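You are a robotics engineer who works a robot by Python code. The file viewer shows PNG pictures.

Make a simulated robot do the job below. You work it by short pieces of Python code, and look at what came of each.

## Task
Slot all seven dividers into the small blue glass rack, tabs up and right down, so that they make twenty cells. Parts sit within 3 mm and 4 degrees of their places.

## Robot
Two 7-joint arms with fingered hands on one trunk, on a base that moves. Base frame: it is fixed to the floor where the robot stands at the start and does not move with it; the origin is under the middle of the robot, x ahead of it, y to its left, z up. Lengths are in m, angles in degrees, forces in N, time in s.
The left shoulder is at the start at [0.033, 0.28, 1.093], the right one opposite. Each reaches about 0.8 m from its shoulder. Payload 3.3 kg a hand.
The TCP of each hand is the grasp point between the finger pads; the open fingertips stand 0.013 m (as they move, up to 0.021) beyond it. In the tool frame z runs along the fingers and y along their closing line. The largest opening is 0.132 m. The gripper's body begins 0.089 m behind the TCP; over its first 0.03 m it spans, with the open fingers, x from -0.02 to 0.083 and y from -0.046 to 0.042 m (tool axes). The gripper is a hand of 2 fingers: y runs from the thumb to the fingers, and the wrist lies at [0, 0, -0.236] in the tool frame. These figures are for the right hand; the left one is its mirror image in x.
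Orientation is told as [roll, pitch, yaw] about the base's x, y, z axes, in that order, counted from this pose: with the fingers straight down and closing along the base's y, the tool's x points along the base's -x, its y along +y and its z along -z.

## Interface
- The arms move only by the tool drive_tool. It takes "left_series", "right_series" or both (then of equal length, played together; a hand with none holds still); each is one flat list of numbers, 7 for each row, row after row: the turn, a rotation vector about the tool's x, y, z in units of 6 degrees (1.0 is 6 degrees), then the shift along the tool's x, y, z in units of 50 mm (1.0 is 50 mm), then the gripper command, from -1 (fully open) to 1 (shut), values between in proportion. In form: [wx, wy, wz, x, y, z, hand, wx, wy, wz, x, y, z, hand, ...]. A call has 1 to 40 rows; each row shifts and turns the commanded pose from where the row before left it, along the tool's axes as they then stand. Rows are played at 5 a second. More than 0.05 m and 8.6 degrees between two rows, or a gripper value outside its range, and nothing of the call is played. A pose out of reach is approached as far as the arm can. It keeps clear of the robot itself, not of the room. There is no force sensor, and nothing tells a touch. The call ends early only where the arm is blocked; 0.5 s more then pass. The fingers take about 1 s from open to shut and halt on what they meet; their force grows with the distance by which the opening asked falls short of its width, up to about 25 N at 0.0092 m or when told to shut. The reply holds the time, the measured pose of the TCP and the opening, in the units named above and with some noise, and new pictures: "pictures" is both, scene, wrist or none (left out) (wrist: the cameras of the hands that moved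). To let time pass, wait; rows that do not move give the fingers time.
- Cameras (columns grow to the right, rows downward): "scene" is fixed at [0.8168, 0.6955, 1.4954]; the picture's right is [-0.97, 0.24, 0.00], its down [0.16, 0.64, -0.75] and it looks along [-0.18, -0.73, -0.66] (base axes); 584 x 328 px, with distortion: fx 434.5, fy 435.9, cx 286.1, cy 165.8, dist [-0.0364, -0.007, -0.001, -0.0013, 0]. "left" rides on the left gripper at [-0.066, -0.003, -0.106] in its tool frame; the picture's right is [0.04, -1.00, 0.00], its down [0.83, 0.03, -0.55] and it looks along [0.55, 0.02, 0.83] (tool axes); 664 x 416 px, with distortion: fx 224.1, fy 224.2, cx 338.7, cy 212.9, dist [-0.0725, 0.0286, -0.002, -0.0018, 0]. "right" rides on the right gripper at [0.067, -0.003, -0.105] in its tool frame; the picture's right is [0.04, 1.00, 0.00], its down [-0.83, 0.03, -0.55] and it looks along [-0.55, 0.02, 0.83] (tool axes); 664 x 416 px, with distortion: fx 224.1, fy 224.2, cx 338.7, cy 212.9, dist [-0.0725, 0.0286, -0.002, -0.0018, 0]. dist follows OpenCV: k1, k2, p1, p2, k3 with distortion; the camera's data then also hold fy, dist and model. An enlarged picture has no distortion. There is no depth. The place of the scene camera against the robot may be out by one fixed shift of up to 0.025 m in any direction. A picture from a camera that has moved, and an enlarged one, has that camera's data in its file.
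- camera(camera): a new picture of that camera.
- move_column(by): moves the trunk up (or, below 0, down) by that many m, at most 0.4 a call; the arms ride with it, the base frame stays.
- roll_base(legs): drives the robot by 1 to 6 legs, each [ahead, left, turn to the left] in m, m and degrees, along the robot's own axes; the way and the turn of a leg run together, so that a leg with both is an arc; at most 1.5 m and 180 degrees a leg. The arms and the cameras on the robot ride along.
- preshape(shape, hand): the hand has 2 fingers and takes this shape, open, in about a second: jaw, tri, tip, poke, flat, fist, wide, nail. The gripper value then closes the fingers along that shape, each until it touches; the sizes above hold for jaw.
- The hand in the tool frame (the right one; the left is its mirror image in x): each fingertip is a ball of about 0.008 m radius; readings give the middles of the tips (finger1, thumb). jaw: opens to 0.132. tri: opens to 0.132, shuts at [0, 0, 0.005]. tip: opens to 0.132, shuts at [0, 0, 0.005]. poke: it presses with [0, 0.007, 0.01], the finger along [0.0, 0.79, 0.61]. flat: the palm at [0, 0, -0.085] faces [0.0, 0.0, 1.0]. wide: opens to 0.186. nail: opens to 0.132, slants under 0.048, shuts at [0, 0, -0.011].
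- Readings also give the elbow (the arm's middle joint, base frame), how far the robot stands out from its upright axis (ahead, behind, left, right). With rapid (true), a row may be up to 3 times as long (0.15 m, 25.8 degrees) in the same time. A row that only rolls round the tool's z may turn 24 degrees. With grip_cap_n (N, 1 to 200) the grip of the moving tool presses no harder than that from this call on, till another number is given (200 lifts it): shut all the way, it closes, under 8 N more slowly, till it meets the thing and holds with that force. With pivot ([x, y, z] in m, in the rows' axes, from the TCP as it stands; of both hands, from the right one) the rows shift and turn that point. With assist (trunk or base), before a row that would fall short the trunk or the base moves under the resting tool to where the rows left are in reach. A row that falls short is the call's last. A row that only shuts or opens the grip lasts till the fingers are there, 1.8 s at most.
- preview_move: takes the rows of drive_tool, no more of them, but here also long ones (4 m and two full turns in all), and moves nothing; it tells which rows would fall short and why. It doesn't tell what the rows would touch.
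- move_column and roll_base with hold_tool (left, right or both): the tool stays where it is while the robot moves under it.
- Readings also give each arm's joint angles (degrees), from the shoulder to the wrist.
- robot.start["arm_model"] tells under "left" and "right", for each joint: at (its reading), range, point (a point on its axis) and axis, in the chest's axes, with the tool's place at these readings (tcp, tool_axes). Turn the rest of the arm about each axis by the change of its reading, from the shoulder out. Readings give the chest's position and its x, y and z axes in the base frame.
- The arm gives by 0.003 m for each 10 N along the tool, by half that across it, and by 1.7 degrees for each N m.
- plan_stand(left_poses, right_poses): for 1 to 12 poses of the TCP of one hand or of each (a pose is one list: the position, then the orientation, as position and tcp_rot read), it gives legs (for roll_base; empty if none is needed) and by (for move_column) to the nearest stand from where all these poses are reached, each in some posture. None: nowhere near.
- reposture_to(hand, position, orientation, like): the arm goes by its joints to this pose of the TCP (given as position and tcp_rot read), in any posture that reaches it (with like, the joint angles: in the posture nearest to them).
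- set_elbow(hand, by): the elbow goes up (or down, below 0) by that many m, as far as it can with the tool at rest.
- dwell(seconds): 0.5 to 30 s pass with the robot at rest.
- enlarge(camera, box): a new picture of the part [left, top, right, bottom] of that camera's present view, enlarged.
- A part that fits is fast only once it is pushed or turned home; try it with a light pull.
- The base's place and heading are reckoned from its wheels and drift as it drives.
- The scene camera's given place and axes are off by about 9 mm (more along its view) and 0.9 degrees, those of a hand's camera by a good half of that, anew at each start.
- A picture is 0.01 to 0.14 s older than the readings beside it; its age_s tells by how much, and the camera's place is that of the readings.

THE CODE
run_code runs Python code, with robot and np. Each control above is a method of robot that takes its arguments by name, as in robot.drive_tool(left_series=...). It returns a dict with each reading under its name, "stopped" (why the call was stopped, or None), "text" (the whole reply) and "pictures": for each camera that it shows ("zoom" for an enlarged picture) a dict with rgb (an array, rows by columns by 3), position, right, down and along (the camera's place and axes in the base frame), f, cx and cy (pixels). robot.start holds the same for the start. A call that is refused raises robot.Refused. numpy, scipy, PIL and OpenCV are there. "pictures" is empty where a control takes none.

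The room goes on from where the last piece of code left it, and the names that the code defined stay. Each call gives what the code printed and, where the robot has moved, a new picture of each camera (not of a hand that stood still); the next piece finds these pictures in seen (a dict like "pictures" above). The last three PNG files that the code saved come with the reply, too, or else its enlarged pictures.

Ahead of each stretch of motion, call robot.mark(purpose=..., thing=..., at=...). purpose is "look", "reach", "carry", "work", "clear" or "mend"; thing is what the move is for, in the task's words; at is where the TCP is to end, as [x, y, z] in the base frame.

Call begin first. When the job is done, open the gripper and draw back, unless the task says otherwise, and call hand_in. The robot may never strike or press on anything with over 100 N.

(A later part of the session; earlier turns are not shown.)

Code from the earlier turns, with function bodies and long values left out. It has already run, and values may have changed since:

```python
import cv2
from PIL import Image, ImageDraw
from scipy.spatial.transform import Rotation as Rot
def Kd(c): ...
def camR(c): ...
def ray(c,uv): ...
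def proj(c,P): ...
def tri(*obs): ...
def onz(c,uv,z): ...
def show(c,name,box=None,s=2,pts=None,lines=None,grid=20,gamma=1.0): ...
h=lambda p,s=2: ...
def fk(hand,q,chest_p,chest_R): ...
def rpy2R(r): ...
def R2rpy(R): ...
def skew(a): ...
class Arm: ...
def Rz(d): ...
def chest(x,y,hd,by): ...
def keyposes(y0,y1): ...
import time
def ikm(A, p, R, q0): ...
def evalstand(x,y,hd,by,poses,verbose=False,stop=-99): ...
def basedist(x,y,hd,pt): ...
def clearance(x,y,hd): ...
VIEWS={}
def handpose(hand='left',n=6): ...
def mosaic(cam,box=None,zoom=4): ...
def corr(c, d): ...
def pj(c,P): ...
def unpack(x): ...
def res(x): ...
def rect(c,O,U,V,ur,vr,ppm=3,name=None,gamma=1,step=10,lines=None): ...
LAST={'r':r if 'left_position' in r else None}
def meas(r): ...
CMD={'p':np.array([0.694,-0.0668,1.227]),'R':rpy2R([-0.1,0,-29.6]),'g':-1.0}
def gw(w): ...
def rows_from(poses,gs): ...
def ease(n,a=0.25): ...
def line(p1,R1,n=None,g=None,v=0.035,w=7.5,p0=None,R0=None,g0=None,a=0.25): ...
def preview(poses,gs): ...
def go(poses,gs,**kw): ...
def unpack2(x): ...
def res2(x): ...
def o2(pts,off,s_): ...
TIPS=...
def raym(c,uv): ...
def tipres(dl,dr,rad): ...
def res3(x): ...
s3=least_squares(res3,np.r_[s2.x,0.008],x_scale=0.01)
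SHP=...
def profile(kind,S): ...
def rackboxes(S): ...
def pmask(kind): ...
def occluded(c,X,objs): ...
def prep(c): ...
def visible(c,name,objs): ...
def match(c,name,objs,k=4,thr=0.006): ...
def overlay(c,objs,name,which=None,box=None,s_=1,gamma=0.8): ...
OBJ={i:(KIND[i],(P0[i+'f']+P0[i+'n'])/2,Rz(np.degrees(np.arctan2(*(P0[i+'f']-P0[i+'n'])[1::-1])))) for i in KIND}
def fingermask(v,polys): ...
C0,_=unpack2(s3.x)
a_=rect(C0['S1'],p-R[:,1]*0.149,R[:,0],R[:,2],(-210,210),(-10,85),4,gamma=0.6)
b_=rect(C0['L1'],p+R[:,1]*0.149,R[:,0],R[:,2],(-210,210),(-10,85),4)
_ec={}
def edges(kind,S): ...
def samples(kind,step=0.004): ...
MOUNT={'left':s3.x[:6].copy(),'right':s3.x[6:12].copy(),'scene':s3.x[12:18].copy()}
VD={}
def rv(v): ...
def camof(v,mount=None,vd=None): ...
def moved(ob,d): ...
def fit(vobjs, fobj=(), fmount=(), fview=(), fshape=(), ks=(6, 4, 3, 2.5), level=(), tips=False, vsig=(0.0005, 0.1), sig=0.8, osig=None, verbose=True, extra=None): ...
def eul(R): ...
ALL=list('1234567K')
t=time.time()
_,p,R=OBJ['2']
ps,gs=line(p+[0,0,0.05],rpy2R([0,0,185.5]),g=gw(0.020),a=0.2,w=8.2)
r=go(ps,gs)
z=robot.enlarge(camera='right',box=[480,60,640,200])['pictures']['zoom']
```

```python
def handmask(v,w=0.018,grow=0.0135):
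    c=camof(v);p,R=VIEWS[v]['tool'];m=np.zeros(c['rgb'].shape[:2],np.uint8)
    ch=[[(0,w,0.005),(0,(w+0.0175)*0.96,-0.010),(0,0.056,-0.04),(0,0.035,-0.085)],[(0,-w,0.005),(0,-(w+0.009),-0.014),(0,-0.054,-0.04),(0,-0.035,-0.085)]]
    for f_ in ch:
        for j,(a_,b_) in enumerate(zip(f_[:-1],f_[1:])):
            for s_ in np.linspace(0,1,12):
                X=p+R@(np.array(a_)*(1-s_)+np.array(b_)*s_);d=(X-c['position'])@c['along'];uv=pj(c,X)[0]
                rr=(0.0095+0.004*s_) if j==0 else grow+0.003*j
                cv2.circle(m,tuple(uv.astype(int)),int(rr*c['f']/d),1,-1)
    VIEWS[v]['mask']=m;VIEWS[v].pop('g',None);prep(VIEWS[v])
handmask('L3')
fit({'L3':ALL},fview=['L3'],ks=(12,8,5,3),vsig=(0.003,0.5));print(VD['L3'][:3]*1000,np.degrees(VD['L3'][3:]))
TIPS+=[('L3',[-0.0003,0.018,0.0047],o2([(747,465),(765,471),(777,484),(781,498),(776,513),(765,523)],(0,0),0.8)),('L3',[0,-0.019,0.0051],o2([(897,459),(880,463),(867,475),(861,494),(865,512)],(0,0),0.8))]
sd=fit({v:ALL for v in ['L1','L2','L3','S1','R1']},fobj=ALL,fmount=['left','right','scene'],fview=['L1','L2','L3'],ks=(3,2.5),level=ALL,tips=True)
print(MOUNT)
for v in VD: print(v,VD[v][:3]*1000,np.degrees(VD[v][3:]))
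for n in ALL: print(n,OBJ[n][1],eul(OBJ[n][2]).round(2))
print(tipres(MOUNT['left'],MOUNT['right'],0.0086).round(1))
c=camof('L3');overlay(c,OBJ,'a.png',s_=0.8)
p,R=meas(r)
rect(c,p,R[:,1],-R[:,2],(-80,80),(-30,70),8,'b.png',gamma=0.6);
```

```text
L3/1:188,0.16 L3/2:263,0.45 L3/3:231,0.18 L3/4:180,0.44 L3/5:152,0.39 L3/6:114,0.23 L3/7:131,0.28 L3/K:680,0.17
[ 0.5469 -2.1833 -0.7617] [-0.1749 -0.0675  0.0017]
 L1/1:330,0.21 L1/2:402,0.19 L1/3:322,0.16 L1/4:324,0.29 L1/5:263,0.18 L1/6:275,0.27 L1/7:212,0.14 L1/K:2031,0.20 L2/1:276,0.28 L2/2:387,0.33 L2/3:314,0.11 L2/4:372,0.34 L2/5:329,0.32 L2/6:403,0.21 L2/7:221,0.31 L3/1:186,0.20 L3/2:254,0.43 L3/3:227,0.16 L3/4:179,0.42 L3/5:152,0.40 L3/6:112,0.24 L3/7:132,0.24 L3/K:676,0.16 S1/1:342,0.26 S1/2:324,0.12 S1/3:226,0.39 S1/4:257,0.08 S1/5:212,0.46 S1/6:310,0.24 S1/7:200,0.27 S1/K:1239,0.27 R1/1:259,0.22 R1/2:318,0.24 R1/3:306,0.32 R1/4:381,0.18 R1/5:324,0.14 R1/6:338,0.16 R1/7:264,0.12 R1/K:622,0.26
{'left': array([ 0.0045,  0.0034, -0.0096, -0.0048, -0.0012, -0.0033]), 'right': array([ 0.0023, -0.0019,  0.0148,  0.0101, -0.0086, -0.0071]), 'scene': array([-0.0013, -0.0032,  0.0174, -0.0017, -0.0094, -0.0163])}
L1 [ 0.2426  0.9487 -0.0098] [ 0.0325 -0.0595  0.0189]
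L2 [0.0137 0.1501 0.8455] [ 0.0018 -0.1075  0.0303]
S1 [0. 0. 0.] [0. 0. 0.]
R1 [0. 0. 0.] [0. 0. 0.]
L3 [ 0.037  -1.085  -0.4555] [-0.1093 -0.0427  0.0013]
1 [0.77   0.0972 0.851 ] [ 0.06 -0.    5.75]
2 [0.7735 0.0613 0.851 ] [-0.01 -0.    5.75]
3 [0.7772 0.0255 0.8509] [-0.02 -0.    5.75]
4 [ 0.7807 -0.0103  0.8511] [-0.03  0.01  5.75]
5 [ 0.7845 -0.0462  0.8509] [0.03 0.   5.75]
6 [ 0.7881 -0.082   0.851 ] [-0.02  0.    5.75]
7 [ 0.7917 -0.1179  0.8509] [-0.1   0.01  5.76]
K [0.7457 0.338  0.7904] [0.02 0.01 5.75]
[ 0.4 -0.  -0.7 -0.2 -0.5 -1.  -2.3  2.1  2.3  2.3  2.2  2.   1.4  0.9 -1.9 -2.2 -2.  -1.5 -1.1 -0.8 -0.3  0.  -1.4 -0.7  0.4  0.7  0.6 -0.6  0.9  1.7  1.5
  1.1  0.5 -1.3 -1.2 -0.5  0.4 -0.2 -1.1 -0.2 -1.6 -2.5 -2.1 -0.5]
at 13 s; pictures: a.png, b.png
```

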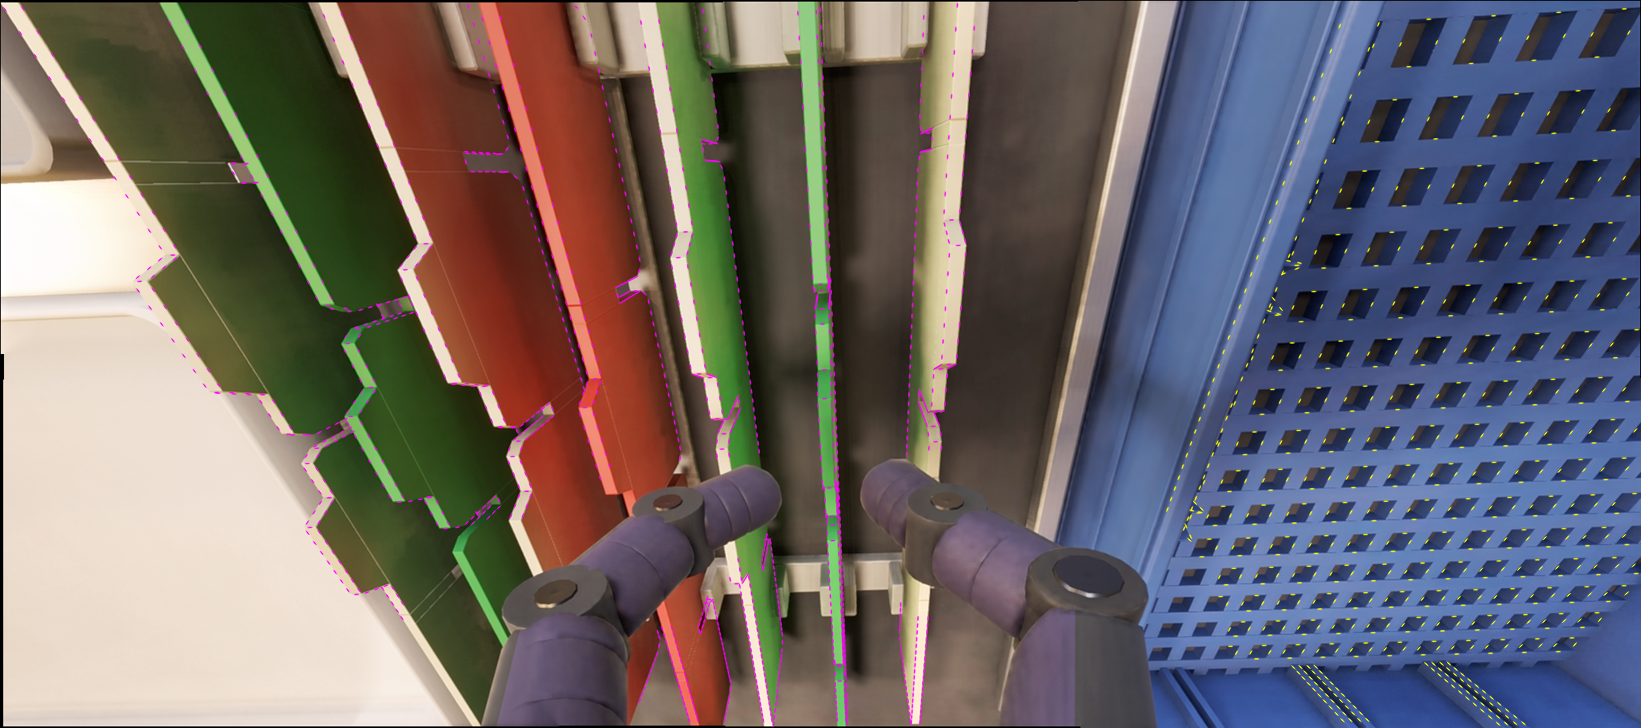

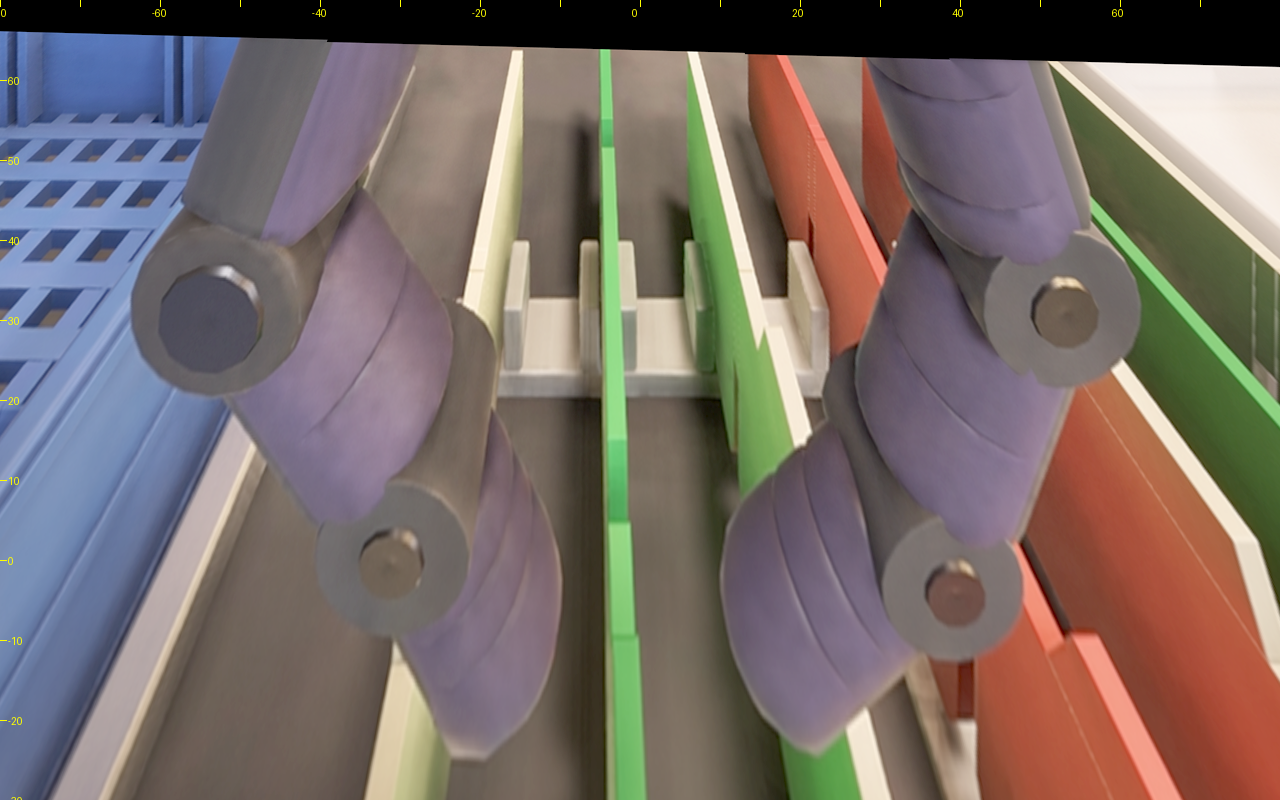

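```python
print(robot.preview_move(left_series=[0,0,0,0,0,0,CMD['g']]))
print(CMD)
p,R=meas(LAST['r'])
for t_ in LAST['r']['left_fingertips']: print(p+R@t_, CMD['p']+CMD['R']@t_)
c=robot.camera(camera='left');print(c['text'],c['taken'],c['pictures']['left']['position'],VIEWS['L3']['position'])
```

```text
{'stopped': None, 'text': 'every row is in reach\nleft fingertips at the last pose, as now bent (base frame): [[0.774, 0.042, 0.898], [0.771, 0.079, 0.898]]', 'every row is in reach': '', 'left fingertips at the last pose, as now bent (base frame)': [[0.774, 0.042, 0.898], [0.771, 0.079, 0.898]], 'pictures': {}}
{'p': array([0.774 , 0.0606, 0.9012]), 'R': array([[ 0.9954,  0.0958, -0.    ],
       [ 0.0958, -0.9954, -0.    ],
       [-0.    , -0.    , -1.    ]]), 'g': np.float64(0.696969696969697)}
[0.7729 0.0425 0.899 ] [0.7755 0.0427 0.8965]
[0.7695 0.0793 0.8986] [0.7722 0.0795 0.8961]
taken  [0.7057 0.0563 1.0087] [0.7057 0.0563 1.0087]
at 13 s; pictures: scene
```

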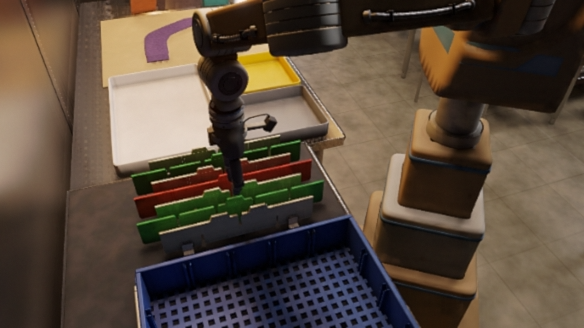

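```python
def toolof(v):
    p,R=VIEWS[v]['tool'];e=VD.get(v,np.zeros(6));return p+e[:3],rv(e[3:])@R
def sync(v): CMD['p'],CMD['R']=toolof(v)
NV=[3]
def look(box=[90,0,600,330],zoom=3,w=0.0105,objs=None,ks=(10,6,4,3),name=None):
    NV[0]+=1;v='L%d'%NV[0];VIEWS[v]=mosaic('left',box,zoom);VIEWS[v]['tool']=meas(LAST['r']);handmask(v,w)
    if objs: 
        fit({v:objs},fview=[v],ks=ks,vsig=(0.003,0.5));p,R=toolof(v)
        print(v,'VD',(VD[v][:3]*1000).round(2),np.degrees(VD[v][3:]).round(2),'tool',p,R2rpy(R).round(2),'vs cmd',((p-CMD['p'])*1000).round(2),np.degrees(Rot.from_matrix(R@CMD['R'].T).as_rotvec()).round(2))
    return v
sync('L3')
_,p,R=OBJ['2'];YAW=eul(R)[2]
ps,gs=line(p+[0,0,0.002],rpy2R([0,0,180+YAW]),n=6,a=0.4);gs=[gw(0.016)]*6
r=go(ps,gs)
v=look(objs=ALL,w=0.016)
overlay(camof(v),OBJ,'a.png',s_=1)
z=robot.enlarge(camera='right',box=[490,80,600,170])['pictures']['zoom'];show(z,'c.png',s=2,grid=0,gamma=0.7)
```

```text
t 14.9 stopped None pos [0.7746 0.0622 0.8538] rpy [0.1, -0.1, -174.3] w 0.0163 | err mm [1.1 0.9 0.8] deg [-0.11  0.09 -0.05]
   q [87.0, 36.6, -119.7, 77.1, -58.4, 3.9, 77.6] chest [0.2384, -0.0351, 1.2922] base [0.2301, -0.0311, -29.4] tips [[-0.0006, 0.0167, 0.0053], [0.0004, -0.0166, 0.0037]]
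 L4/1:181,0.11 L4/2:248,0.36 L4/3:207,0.19 L4/4:153,0.86 L4/5:84,0.35 L4/6:53,0.23 L4/7:32,0.14 L4/K:288,0.20
L4 VD [-0.78 -1.25  0.27] [-0.07  0.03  0.14] tool [0.7738 0.061  0.8541] [   0.16   -0.14 -174.16] vs cmd [ 0.32 -0.36  1.09] [-0.18  0.12  0.09]
at 15 s; pictures: scene, left, a.png, c.png
```

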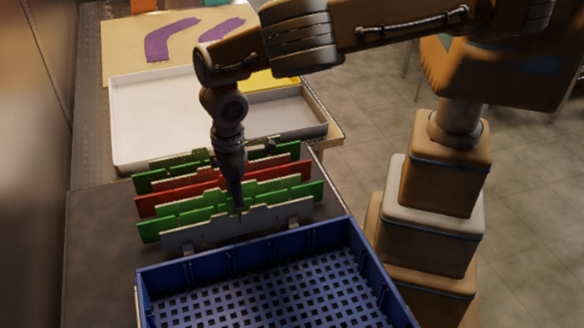

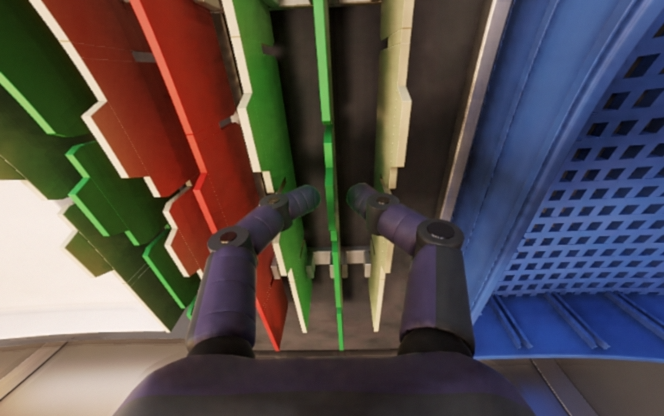

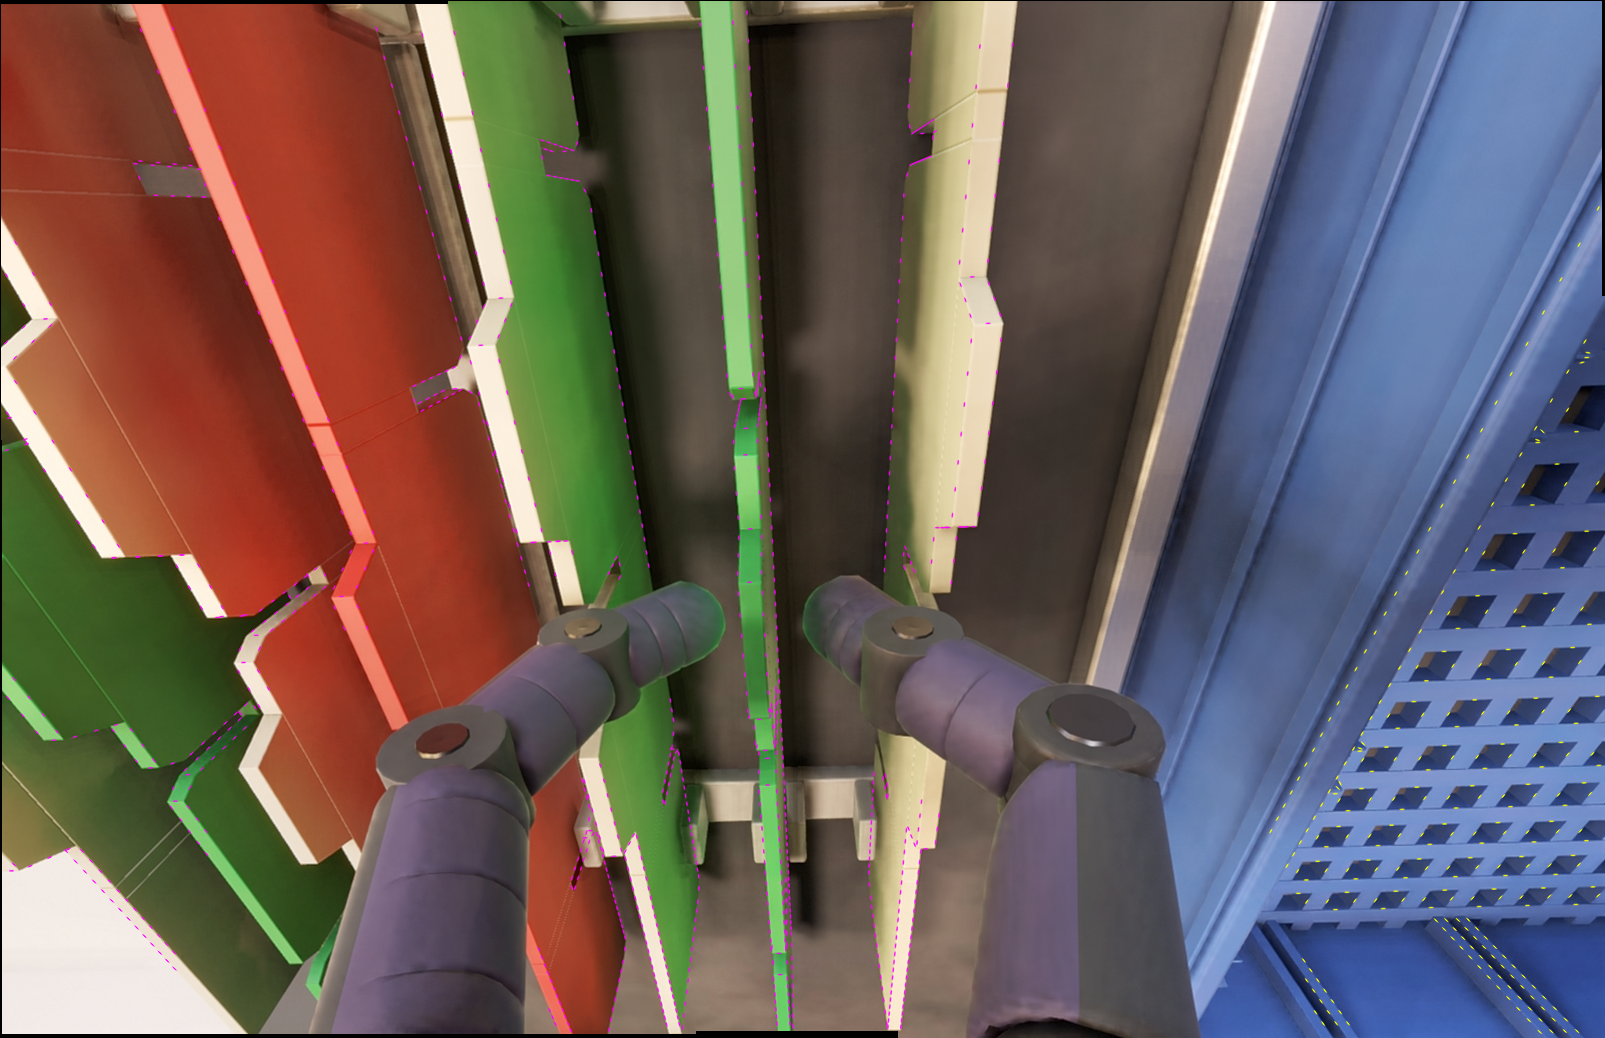

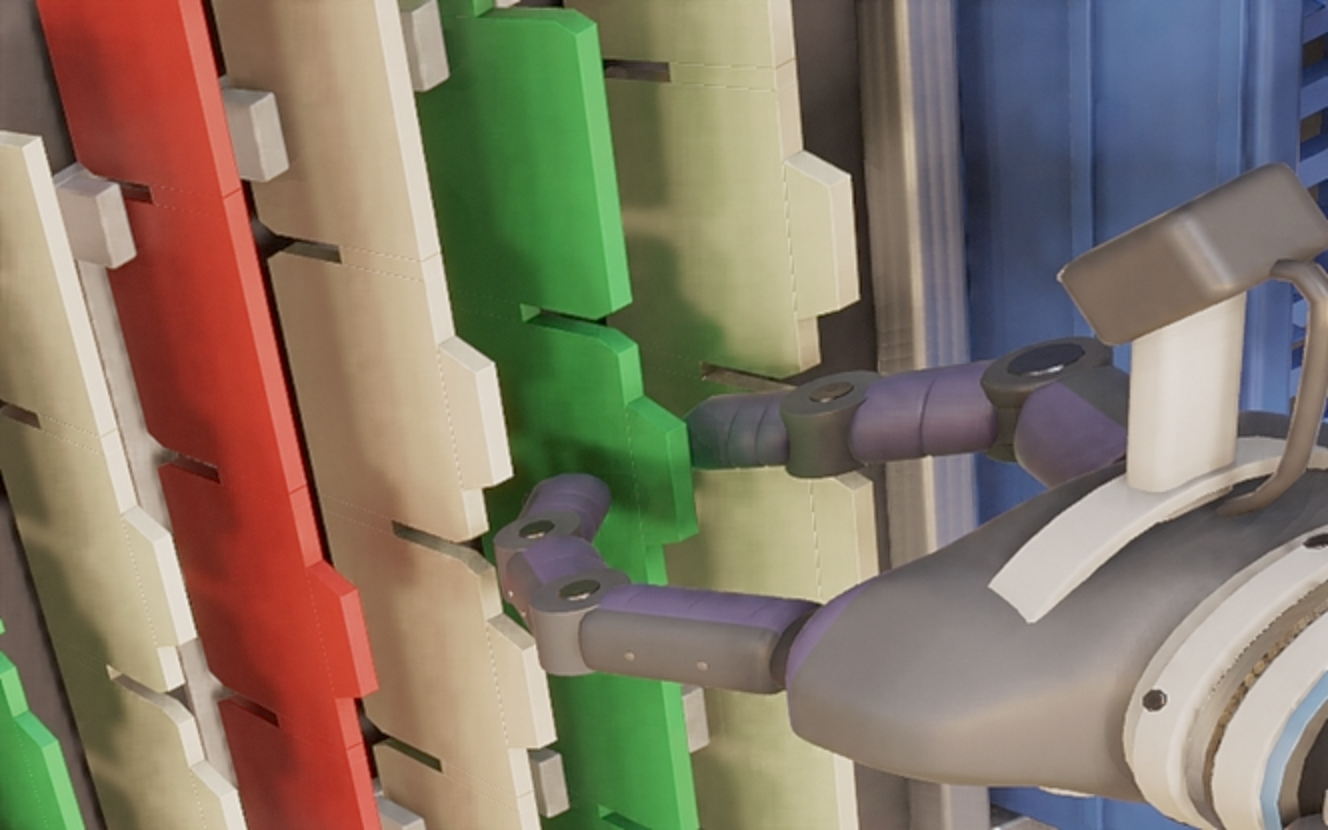

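```python
sync(v)
r=go([(CMD['p'],CMD['R'])],[1.0])
v=look(objs=list('134567K'),w=0.0105)
fit({v:ALL},fobj=['2'],ks=(8,5,3));print(OBJ['2'][1],eul(OBJ['2'][2]))
p,R=toolof(v);print('in hand',R.T@(OBJ['2'][1]-p),eul(R.T@OBJ['2'][2]))
overlay(camof(v),OBJ,'a.png',s_=1)
```

```text
t 16.3 stopped None pos [0.7742 0.0618 0.8521] rpy [0.1, -0.1, -174.3] w 0.0019 | err mm [ 0.4  0.8 -2. ] deg [ 0.07 -0.03 -0.14]
   q [86.8, 36.4, -119.7, 76.9, -58.2, 3.9, 77.6] chest [0.2386, -0.0352, 1.2922] base [0.2301, -0.0311, -29.4] tips [[0.0003, 0.0057, 0.004], [0.0002, -0.0081, 0.0042]]
 L5/1:176,0.14 L5/3:198,0.22 L5/4:140,0.92 L5/5:83,0.33 L5/6:52,0.22 L5/7:33,0.11 L5/K:279,0.17
L5 VD [-0.72 -0.88 -0.82] [-0.01  0.03  0.11] tool [0.7735 0.0609 0.8513] [   0.1    -0.13 -174.19] vs cmd [-0.34 -0.04 -2.79] [ 0.06 -0.01 -0.03]
 L5/1:176,0.14 L5/2:218,0.35 L5/3:198,0.21 L5/4:140,0.92 L5/5:83,0.33 L5/6:53,0.24 L5/7:33,0.11 L5/K:278,0.18
[0.774  0.0624 0.8506] [-0.1473 -0.5958  5.7336]
in hand [ 0.0007 -0.0014  0.0007] [179.9554   0.7218   0.0797]
at 16 s; pictures: scene, left, a.png
```

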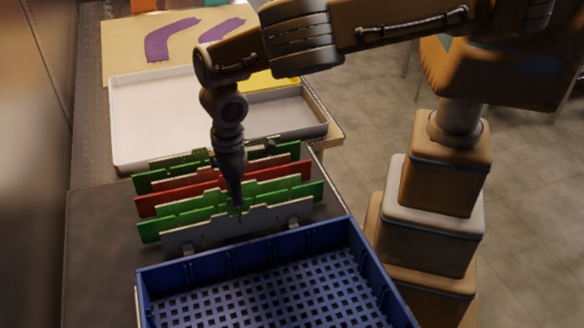

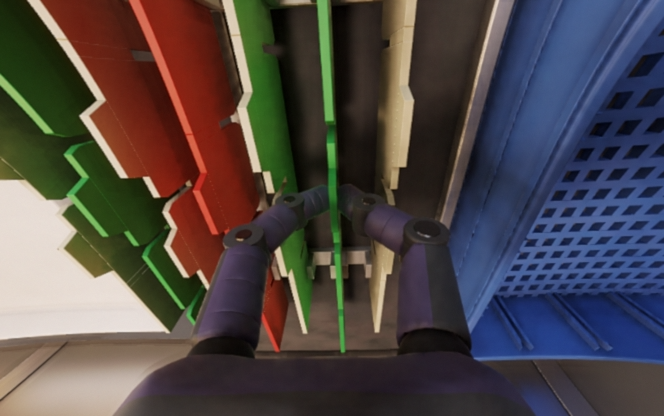

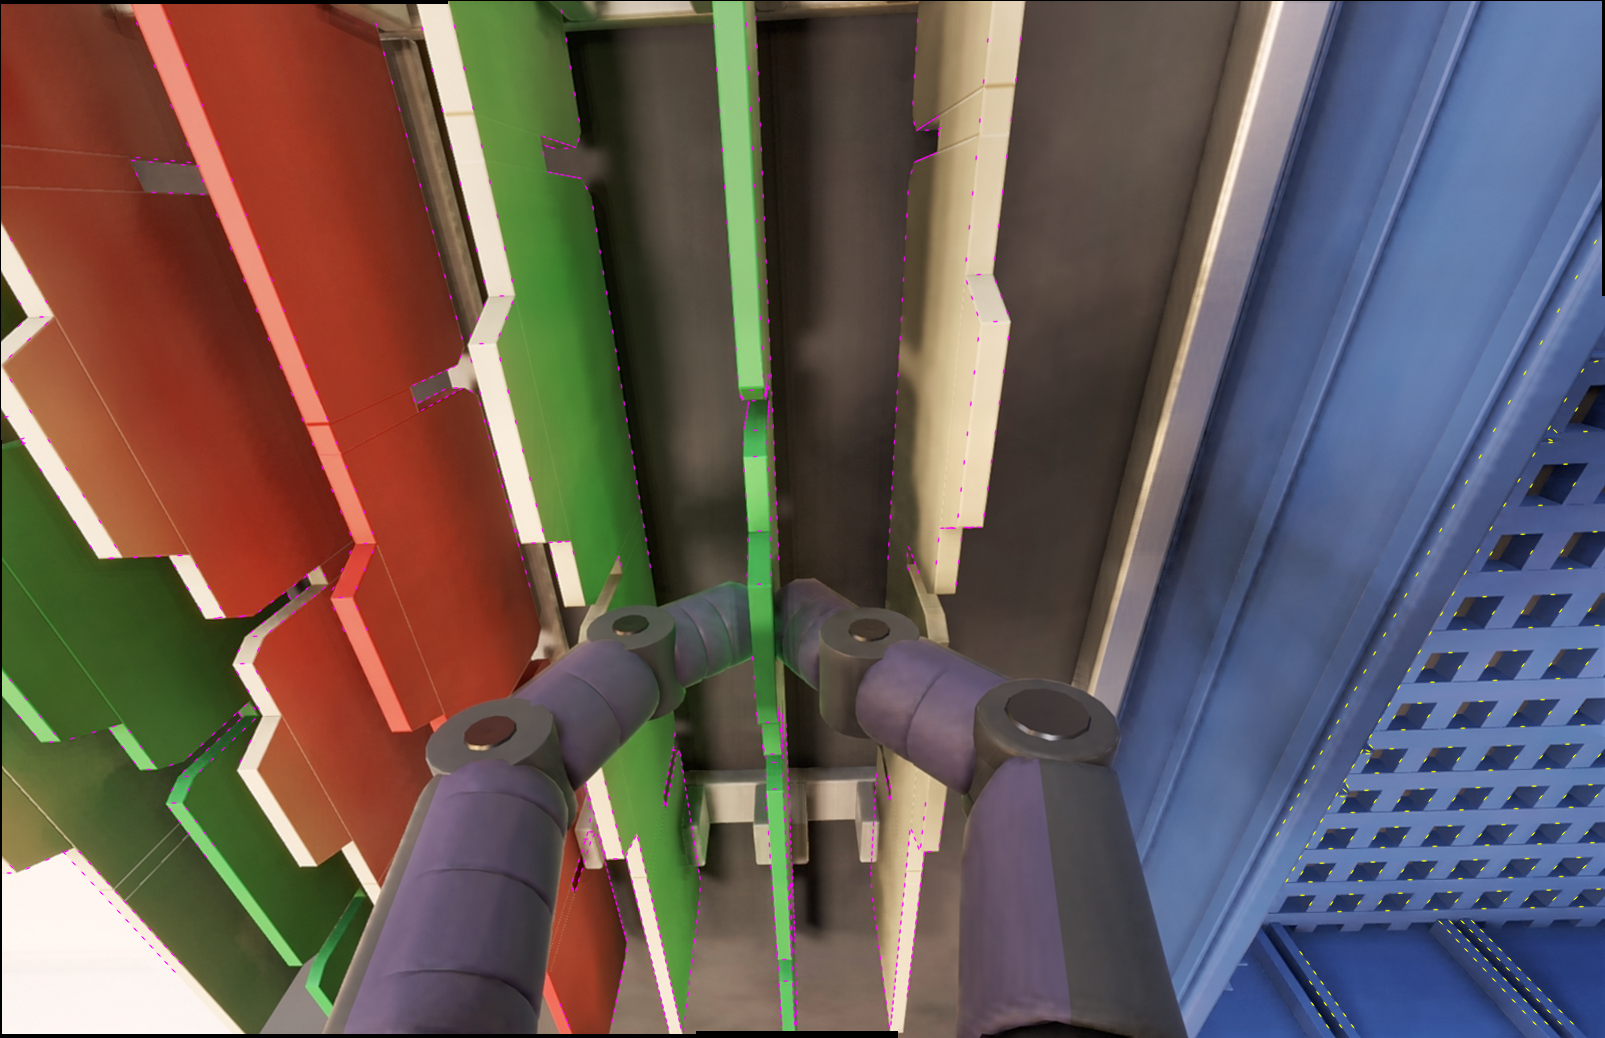

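```python
SHP['T']=2.03
sync(v)
def inhand(v,n):
    p,R=toolof(v);return R.T@(OBJ[n][1]-p),R.T@OBJ[n][2]
def carry(n,H,pose): OBJ[n]=(OBJ[n][0],pose[0]+pose[1]@H[0],pose[1]@H[1])
def scenelook(box=[120,100,430,328],zoom=3):
    NV[0]+=1;v='S%d'%NV[0];VIEWS[v]=mosaic('scene',box,zoom);prep(VIEWS[v]);return v
H=inhand(v,'2')
KP_,KR=OBJ['K'][1],OBJ['K'][2]
robot.mark(purpose='carry',thing='green long divider',at=list(KP_+KR@[0,-0.078,0.061]))
p0=CMD['p'].copy();dz=[0.003,0.010,0.022,0.040,0.060,0.077,0.087,0.09]
r=go([(p0+[0,0,d],CMD['R']) for d in dz],[1.0]*len(dz))
carry('2',H,meas(r))
v=look(objs=list('134567K'));vs=scenelook()
carry('2',H,toolof(v))
fit({v:ALL,vs:ALL},fobj=['2'],ks=(12,8,5,3));print(OBJ['2'][1],eul(OBJ['2'][2]))
H=inhand(v,'2');print('in hand',H[0],eul(H[1]))
overlay(camof(v),OBJ,'a.png',s_=0.8);overlay(camof(vs),OBJ,'b.png',s_=1.5)
```

```text
t 18.4 stopped None pos [0.7745 0.0615 0.9419] rpy [-0.4, 0.0, -174.5] w 0.0018 | err mm [1.  0.6 0.6] deg [ 0.51 -0.08 -0.31]
   q [99.3, 40.2, -117.0, 86.9, -69.4, 7.5, 81.7] chest [0.239, -0.0354, 1.293] base [0.2301, -0.0311, -29.4] tips [[0.0003, 0.0057, 0.004], [0.0001, -0.008, 0.0034]]
 L6/1:181,0.43 L6/3:208,0.28 L6/4:206,0.28 L6/5:181,0.47 L6/6:140,0.23 L6/7:135,0.41 L6/K:785,0.18
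L6 VD [ 0.16  0.5  -0.88] [-0.01 -0.04  0.11] tool [0.7747 0.062  0.941 ] [  -0.38    0.03 -174.39] vs cmd [ 1.18  1.08 -0.26] [ 0.5  -0.11 -0.2 ]
 L6/1:181,0.43 L6/2:219,0.21 L6/3:208,0.27 L6/4:207,0.27 L6/5:181,0.47 L6/6:140,0.23 L6/7:135,0.41 L6/K:785,0.18 S7/1:349,0.27 S7/2:412,0.29 S7/3:169,0.27 S7/4:33,0.28 S7/5:160,0.66 S7/6:272,0.40 S7/7:197,0.48 S7/K:1260,0.28
[0.7731 0.0623 0.9429] [ 1.7369 -0.4261  5.9642]
in hand [-0.0016 -0.0005 -0.0018] [-178.6478    0.3887   -0.3573]
at 18 s; pictures: scene, left, a.png, b.png
```

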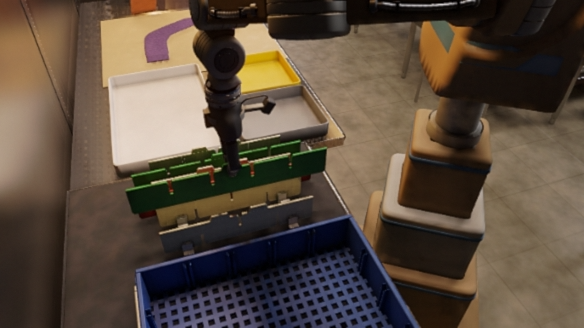

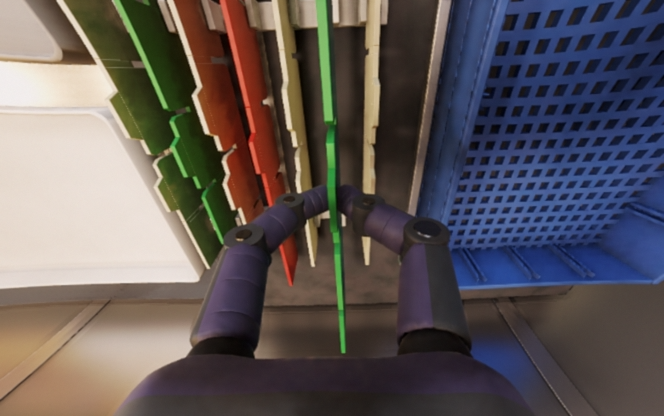

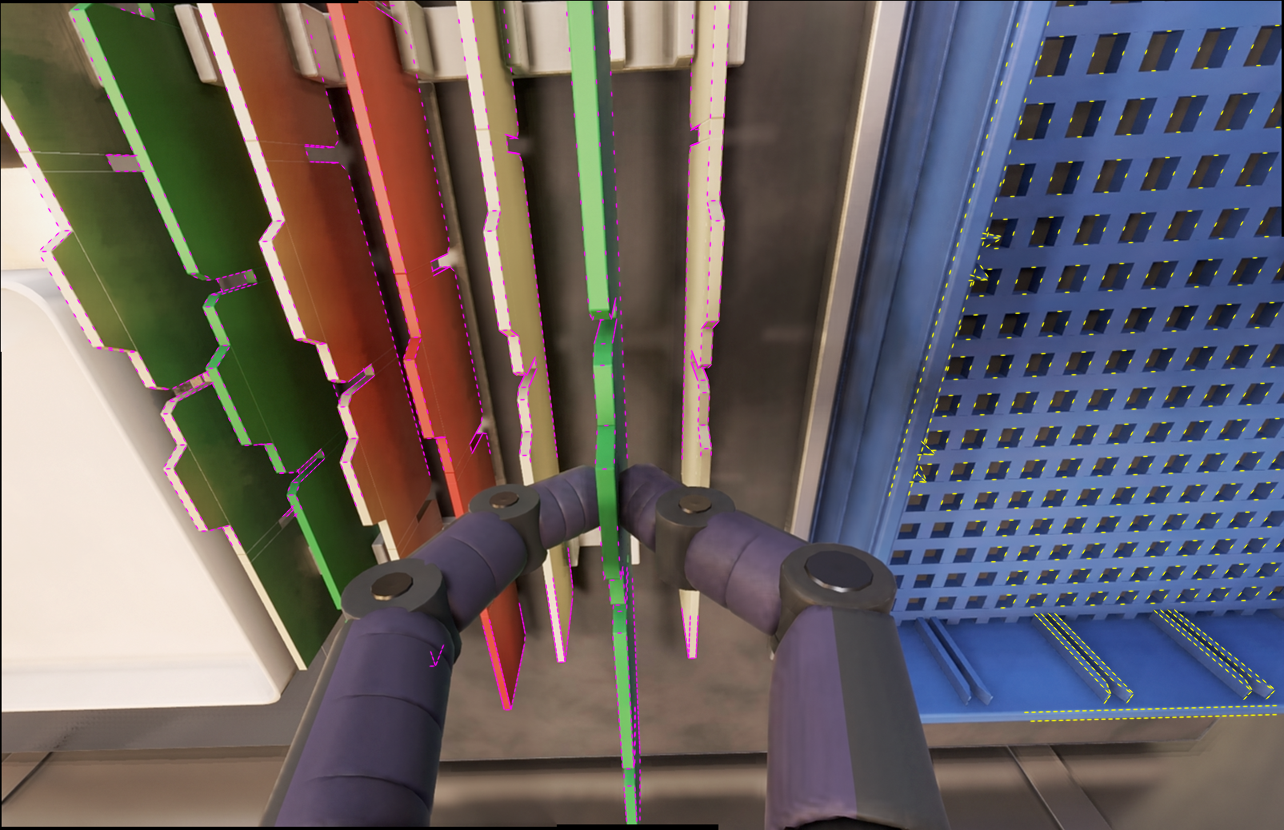

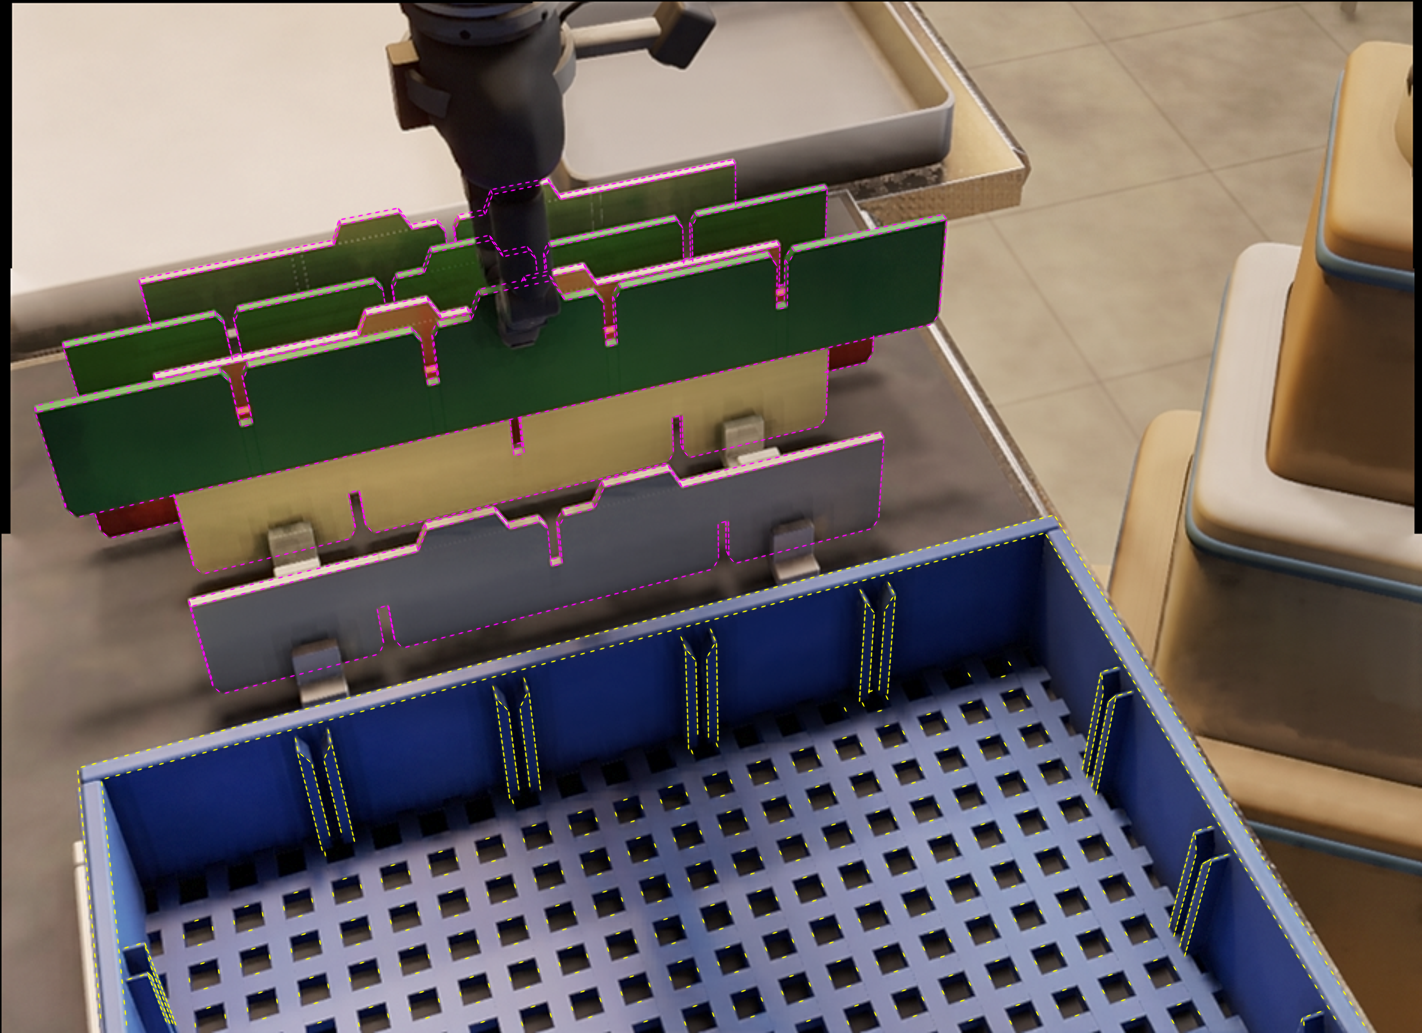

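```python
LV=[k for k in VIEWS if k[0]=='L']
off=[];rot=[]
for k in LV:
    c=VIEWS[k];p,R=c['tool'];off.append(R.T@(c['position']-p));rot.append(camR(c)@R)
    print(k,off[-1]*1000,(camR(c)@R).ravel())
CO=np.mean(off,0);CR=Rot.from_matrix(np.array(rot)).mean().as_matrix();print(CO,CR)
def settool(v):
    c=VIEWS[v];R=camR(c).T@CR;c['tool']=(np.array(c['position'])-R@CO,R)
for k in LV: settool(k)
O2=OBJ['2'];OBJ['2']=('G',np.array([0.7735,0.0613,0.851]),Rz(5.75))
sd=fit({v_:ALL for v_ in ['L1','L2','L3','L4','S1','R1']},fobj=ALL,fmount=['left','right','scene'],fview=['L1','L2','L3','L4'],ks=(3,2.5,2.5),level=ALL,tips=True,vsig=(0.0007,0.1))
print(MOUNT);print(tipres(MOUNT['left'],MOUNT['right'],0.0086).round(1))
for n in ALL: print(n,OBJ[n][1],eul(OBJ[n][2]).round(2))
OBJ['2']=O2
for k in ['L5','L6']: fit({k:list('134567K')},fview=[k],ks=(4,3),vsig=(0.003,0.5))
for k in LV: print(k,(VD[k][:3]*1000).round(2),np.degrees(VD[k][3:]).round(2),toolof(k)[0],R2rpy(toolof(k)[1]).round(2))
fit({v:ALL,vs:ALL},fobj=['2'],ks=(5,3));print(OBJ['2'][1],eul(OBJ['2'][2]))
H=inhand(v,'2');print('in hand',H[0],eul(H[1]))
```

```text
L1 [ -66.7998   -2.3755 -105.896 ] [ 0.0403 -0.9992 -0.0004  0.8325  0.0338 -0.5531  0.5526  0.0219  0.8331]
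L2 [ -66.8061   -1.6808 -104.1031] [ 0.0422 -0.9991  0.0019  0.8318  0.0341 -0.554   0.5535  0.0249  0.8325]
L3 [ -65.9655   -2.2625 -104.8891] [ 0.0402 -0.9992 -0.0031  0.833   0.0352 -0.5521  0.5518  0.0196  0.8338]
L4 [ -65.666    -3.2389 -104.1914] [ 0.0428 -0.9991 -0.0026  0.8326  0.0371 -0.5526  0.5522  0.0215  0.8334]
L5 [ -65.012    -2.7686 -105.7917] [ 0.0423 -0.9991 -0.0006  0.8324  0.0356 -0.553   0.5525  0.0229  0.8332]
L6 [ -66.8014   -1.8533 -106.7897] [ 0.0386 -0.9993  0.0008  0.8322  0.0318 -0.5535  0.5531  0.022   0.8329]
[-0.0662 -0.0024 -0.1053] [[ 0.0411 -0.9992 -0.0007]
 [ 0.8324  0.0346 -0.5531]
 [ 0.5526  0.0221  0.8331]]
 L1/1:331,0.28 L1/2:399,0.19 L1/3:320,0.29 L1/4:328,0.19 L1/5:263,0.32 L1/6:275,0.19 L1/7:212,0.35 L1/K:2031,0.20 L2/1:277,0.40 L2/2:389,0.24 L2/3:314,0.23 L2/4:371,0.25 L2/5:329,0.43 L2/6:403,0.26 L2/7:222,0.37 L3/1:185,0.28 L3/2:252,0.36 L3/3:226,0.27 L3/4:178,0.19 L3/5:153,0.53 L3/6:111,0.19 L3/7:132,0.35 L3/K:677,0.17 L4/1:181,0.28 L4/2:241,0.25 L4/3:207,0.27 L4/4:143,0.50 L4/5:83,0.50 L4/6:50,0.20 L4/7:31,0.25 L4/K:279,0.19 S1/1:341,0.34 S1/2:324,0.15 S1/3:227,0.45 S1/4:257,0.11 S1/5:212,0.54 S1/6:310,0.30 S1/7:200,0.33 S1/K:1238,0.27 R1/1:261,0.36 R1/2:320,0.22 R1/3:304,0.41 R1/4:381,0.25 R1/5:325,0.17 R1/6:337,0.10 R1/7:264,0.19 R1/K:620,0.27
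{'left': array([ 0.0041,  0.0029, -0.0097, -0.0049, -0.001 , -0.0044]), 'right': array([ 0.0024, -0.0019,  0.0151,  0.0101, -0.0083, -0.0074]), 'scene': array([-0.001 , -0.003 ,  0.0174, -0.0016, -0.0098, -0.0165])}
[-0.5 -0.3 -0.1  1.   1.   0.9 -0.4  1.   0.6  0.2 -0.1 -0.2 -0.4 -0.3 -1.4 -1.7 -1.6 -1.1 -0.9 -0.7 -0.4 -0.2 -1.3 -0.3  1.   1.4  1.2 -0.6  0.9  1.7  1.5
  1.2  0.5 -0.5 -1.5 -1.6 -1.2 -1.9 -2.6  0.6 -0.1 -0.8 -0.8  0.1]
1 [0.7699 0.0973 0.8509] [-0.02 -0.    5.77]
2 [0.7735 0.0614 0.8509] [-0.   -0.    5.77]
3 [0.7772 0.0256 0.8509] [-0.   -0.    5.77]
4 [ 0.7808 -0.0102  0.8511] [-0.06  0.01  5.77]
5 [ 0.7845 -0.0461  0.8509] [ 0.   -0.    5.77]
6 [ 0.7881 -0.0819  0.851 ] [-0.05  0.    5.77]
7 [ 0.7917 -0.1177  0.8509] [-0.1   0.    5.78]
K [0.7456 0.3381 0.7904] [0.02 0.01 5.78]
 L5/1:175,0.26 L5/3:200,0.29 L5/4:141,0.57 L5/5:82,0.49 L5/6:52,0.26 L5/7:33,0.20 L5/K:271,0.19
 L6/1:179,0.36 L6/3:208,0.26 L6/4:207,0.29 L6/5:181,0.49 L6/6:139,0.25 L6/7:135,0.40 L6/K:786,0.18
L1 [-0.2   0.96  0.06] [ 0.01 -0.04 -0.02] [ 0.6943 -0.0662  1.2277] [ -0.05  -0.03 -29.57]
L2 [ 0.37 -0.    0.94] [-0.03 -0.14 -0.01] [0.7459 0.0118 1.0895] [ 0.12  0.11 95.13]
L3 [ 0.44 -0.62 -0.31] [-0.09 -0.04 -0.04] [0.7719 0.06   0.9029] [   0.05   -0.13 -174.29]
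L4 [-0.38 -0.79  0.4 ] [-0.05  0.03  0.1 ] [0.7746 0.0624 0.8531] [   0.04   -0.16 -174.3 ]
L5 [-0.32 -0.42 -0.68] [0.01 0.03 0.08] [0.775  0.0618 0.8519] [   0.09   -0.13 -174.29]
L6 [ 0.56  0.97 -0.74] [ 0.01 -0.03  0.07] [0.7745 0.0619 0.9427] [  -0.32    0.06 -174.29]
 L6/1:178,0.37 L6/2:220,0.21 L6/3:208,0.25 L6/4:207,0.30 L6/5:181,0.49 L6/6:139,0.24 L6/7:135,0.39 L6/K:786,0.17 S7/1:349,0.24 S7/2:412,0.30 S7/3:174,0.26 S7/4:33,0.28 S7/5:160,0.66 S7/6:272,0.40 S7/7:197,0.50 S7/K:1261,0.28
[0.773  0.0624 0.9428] [ 1.7329 -0.4249  5.9853]
in hand [-0.0014 -0.0006 -0.0001] [-178.5879    0.3667   -0.2763]
at 18 s; pictures: none, as the robot has not moved
```

```python
def slot(u,v_,turn,h):
    _,kp,kR=OBJ['K'];yaw=eul(kR)[2]
    return kp+Rz(yaw)@np.array([u,v_,0.060+h]),Rz(yaw+turn)
def tool_for(H,pose): R=pose[1]@H[1].T;return pose[0]-R@H[0],R
def settle(ps,gs,n=1): return ps+[ps[-1]]*n,gs+[gs[-1]]*n
def relerr(n,pose):
    _,p,R=OBJ[n];kind=OBJ[n][0];L=0.155 if kind=='W' else 0.194
    out=[pose[1].T@(p+R@np.array([s_*L,0,-0.06])-pose[0])-np.array([s_*L,0,-0.06]) for s_ in(-1,1)]
    print(n,'top centre err mm',(pose[1].T@(p-pose[0])*1000).round(2),'angles',eul(pose[1].T@R).round(2),'bottom ends',(out[0]*1000).round(2),(out[1]*1000).round(2))
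sync(v)
tp,tR=tool_for(H,slot(0,-0.078,0,0.079))
ps,gs=line(tp,tR,n=10,a=0.4)
z0=CMD['p'][2];ps=[(np.r_[p[:2],z0+(tp[2]-z0)*max(0,(i-5)/4)],R) for i,(p,R) in enumerate(ps)]
ps,gs=settle(ps,gs)
print(preview(ps,gs))
r=go(ps,gs)
def measure(n,H,static,box=[60,0,620,360],sbox=[100,150,440,328],show_=True,ks=(12,8,5,3)):
    carry(n,H,meas(LAST['r']))
    NV[0]+=1;v='L%d'%NV[0];VIEWS[v]=mosaic('left',box,3);settool(v);handmask(v,0.0105)
    vs=scenelook(sbox)
    fit({v:static},fview=[v],ks=(10,6,4,3),vsig=(0.003,0.5));p,R=toolof(v)
    print(v,'VD',(VD[v][:3]*1000).round(2),np.degrees(VD[v][3:]).round(2),'tool',p,R2rpy(R).round(2),'vs cmd',((p-CMD['p'])*1000).round(2),np.degrees(Rot.from_matrix(R@CMD['R'].T).as_rotvec()).round(2))
    carry(n,H,toolof(v))
    fit({v:static+[n],vs:static+[n]},fobj=[n],fview=[v],ks=ks,vsig=(0.003,0.5))
    H2=inhand(v,n);print('in hand',(H2[0]*1000).round(2),eul(H2[1]).round(2))
    if show_:
        ob={k:OBJ[k] for k in static+[n]}
        overlay(camof(v),ob,'a.png',s_=0.9);overlay(camof(vs),ob,'b.png',s_=1.5)
    return v,vs,H2
v,vs,H=measure('2',H,['K','1'])
relerr('2',slot(0,-0.078,0,0.079))
```

```text
every row is in reach
left fingertips at the last pose, as now bent (base frame): [[0.756, 0.254, 0.925], [0.755, 0.268, 0.926]]
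t 21.0 stopped None pos [0.7546 0.2606 0.9288] rpy [1.2, -0.4, -174.5] w 0.0019 | err mm [-0.4  0.6 -0.4] deg [0.21 0.06 0.01]
   q [102.8, 75.6, -120.2, 97.6, -70.7, 1.4, 56.4] chest [0.2386, -0.0342, 1.2928] base [0.23, -0.0311, -29.4] tips [[0.0003, 0.0057, 0.004], [0.0001, -0.008, 0.0034]]
 L8/K:1267,0.42 L8/1:189,0.28
L8 VD [-1.57  0.32 -0.89] [-0.09 -0.08  0.06] tool [0.7542 0.2601 0.9282] [   1.2    -0.44 -174.45] vs cmd [-0.79  0.07 -1.03] [0.21 0.1  0.06]
 L8/K:1251,0.42 L8/1:189,0.31 L8/2:244,0.25 S9/K:1023,0.29 S9/1:292,0.27 S9/2:408,0.32
in hand [-1.34 -0.62 -0.08] [-178.2     0.39   -0.22]
2 top centre err mm [-0.63  0.06 -1.07] angles [0.62 0.07 0.01] bottom ends [-0.7   0.7  -0.83] [-0.7   0.73 -1.3 ]
at 21 s; pictures: scene, left, a.png, b.png
```

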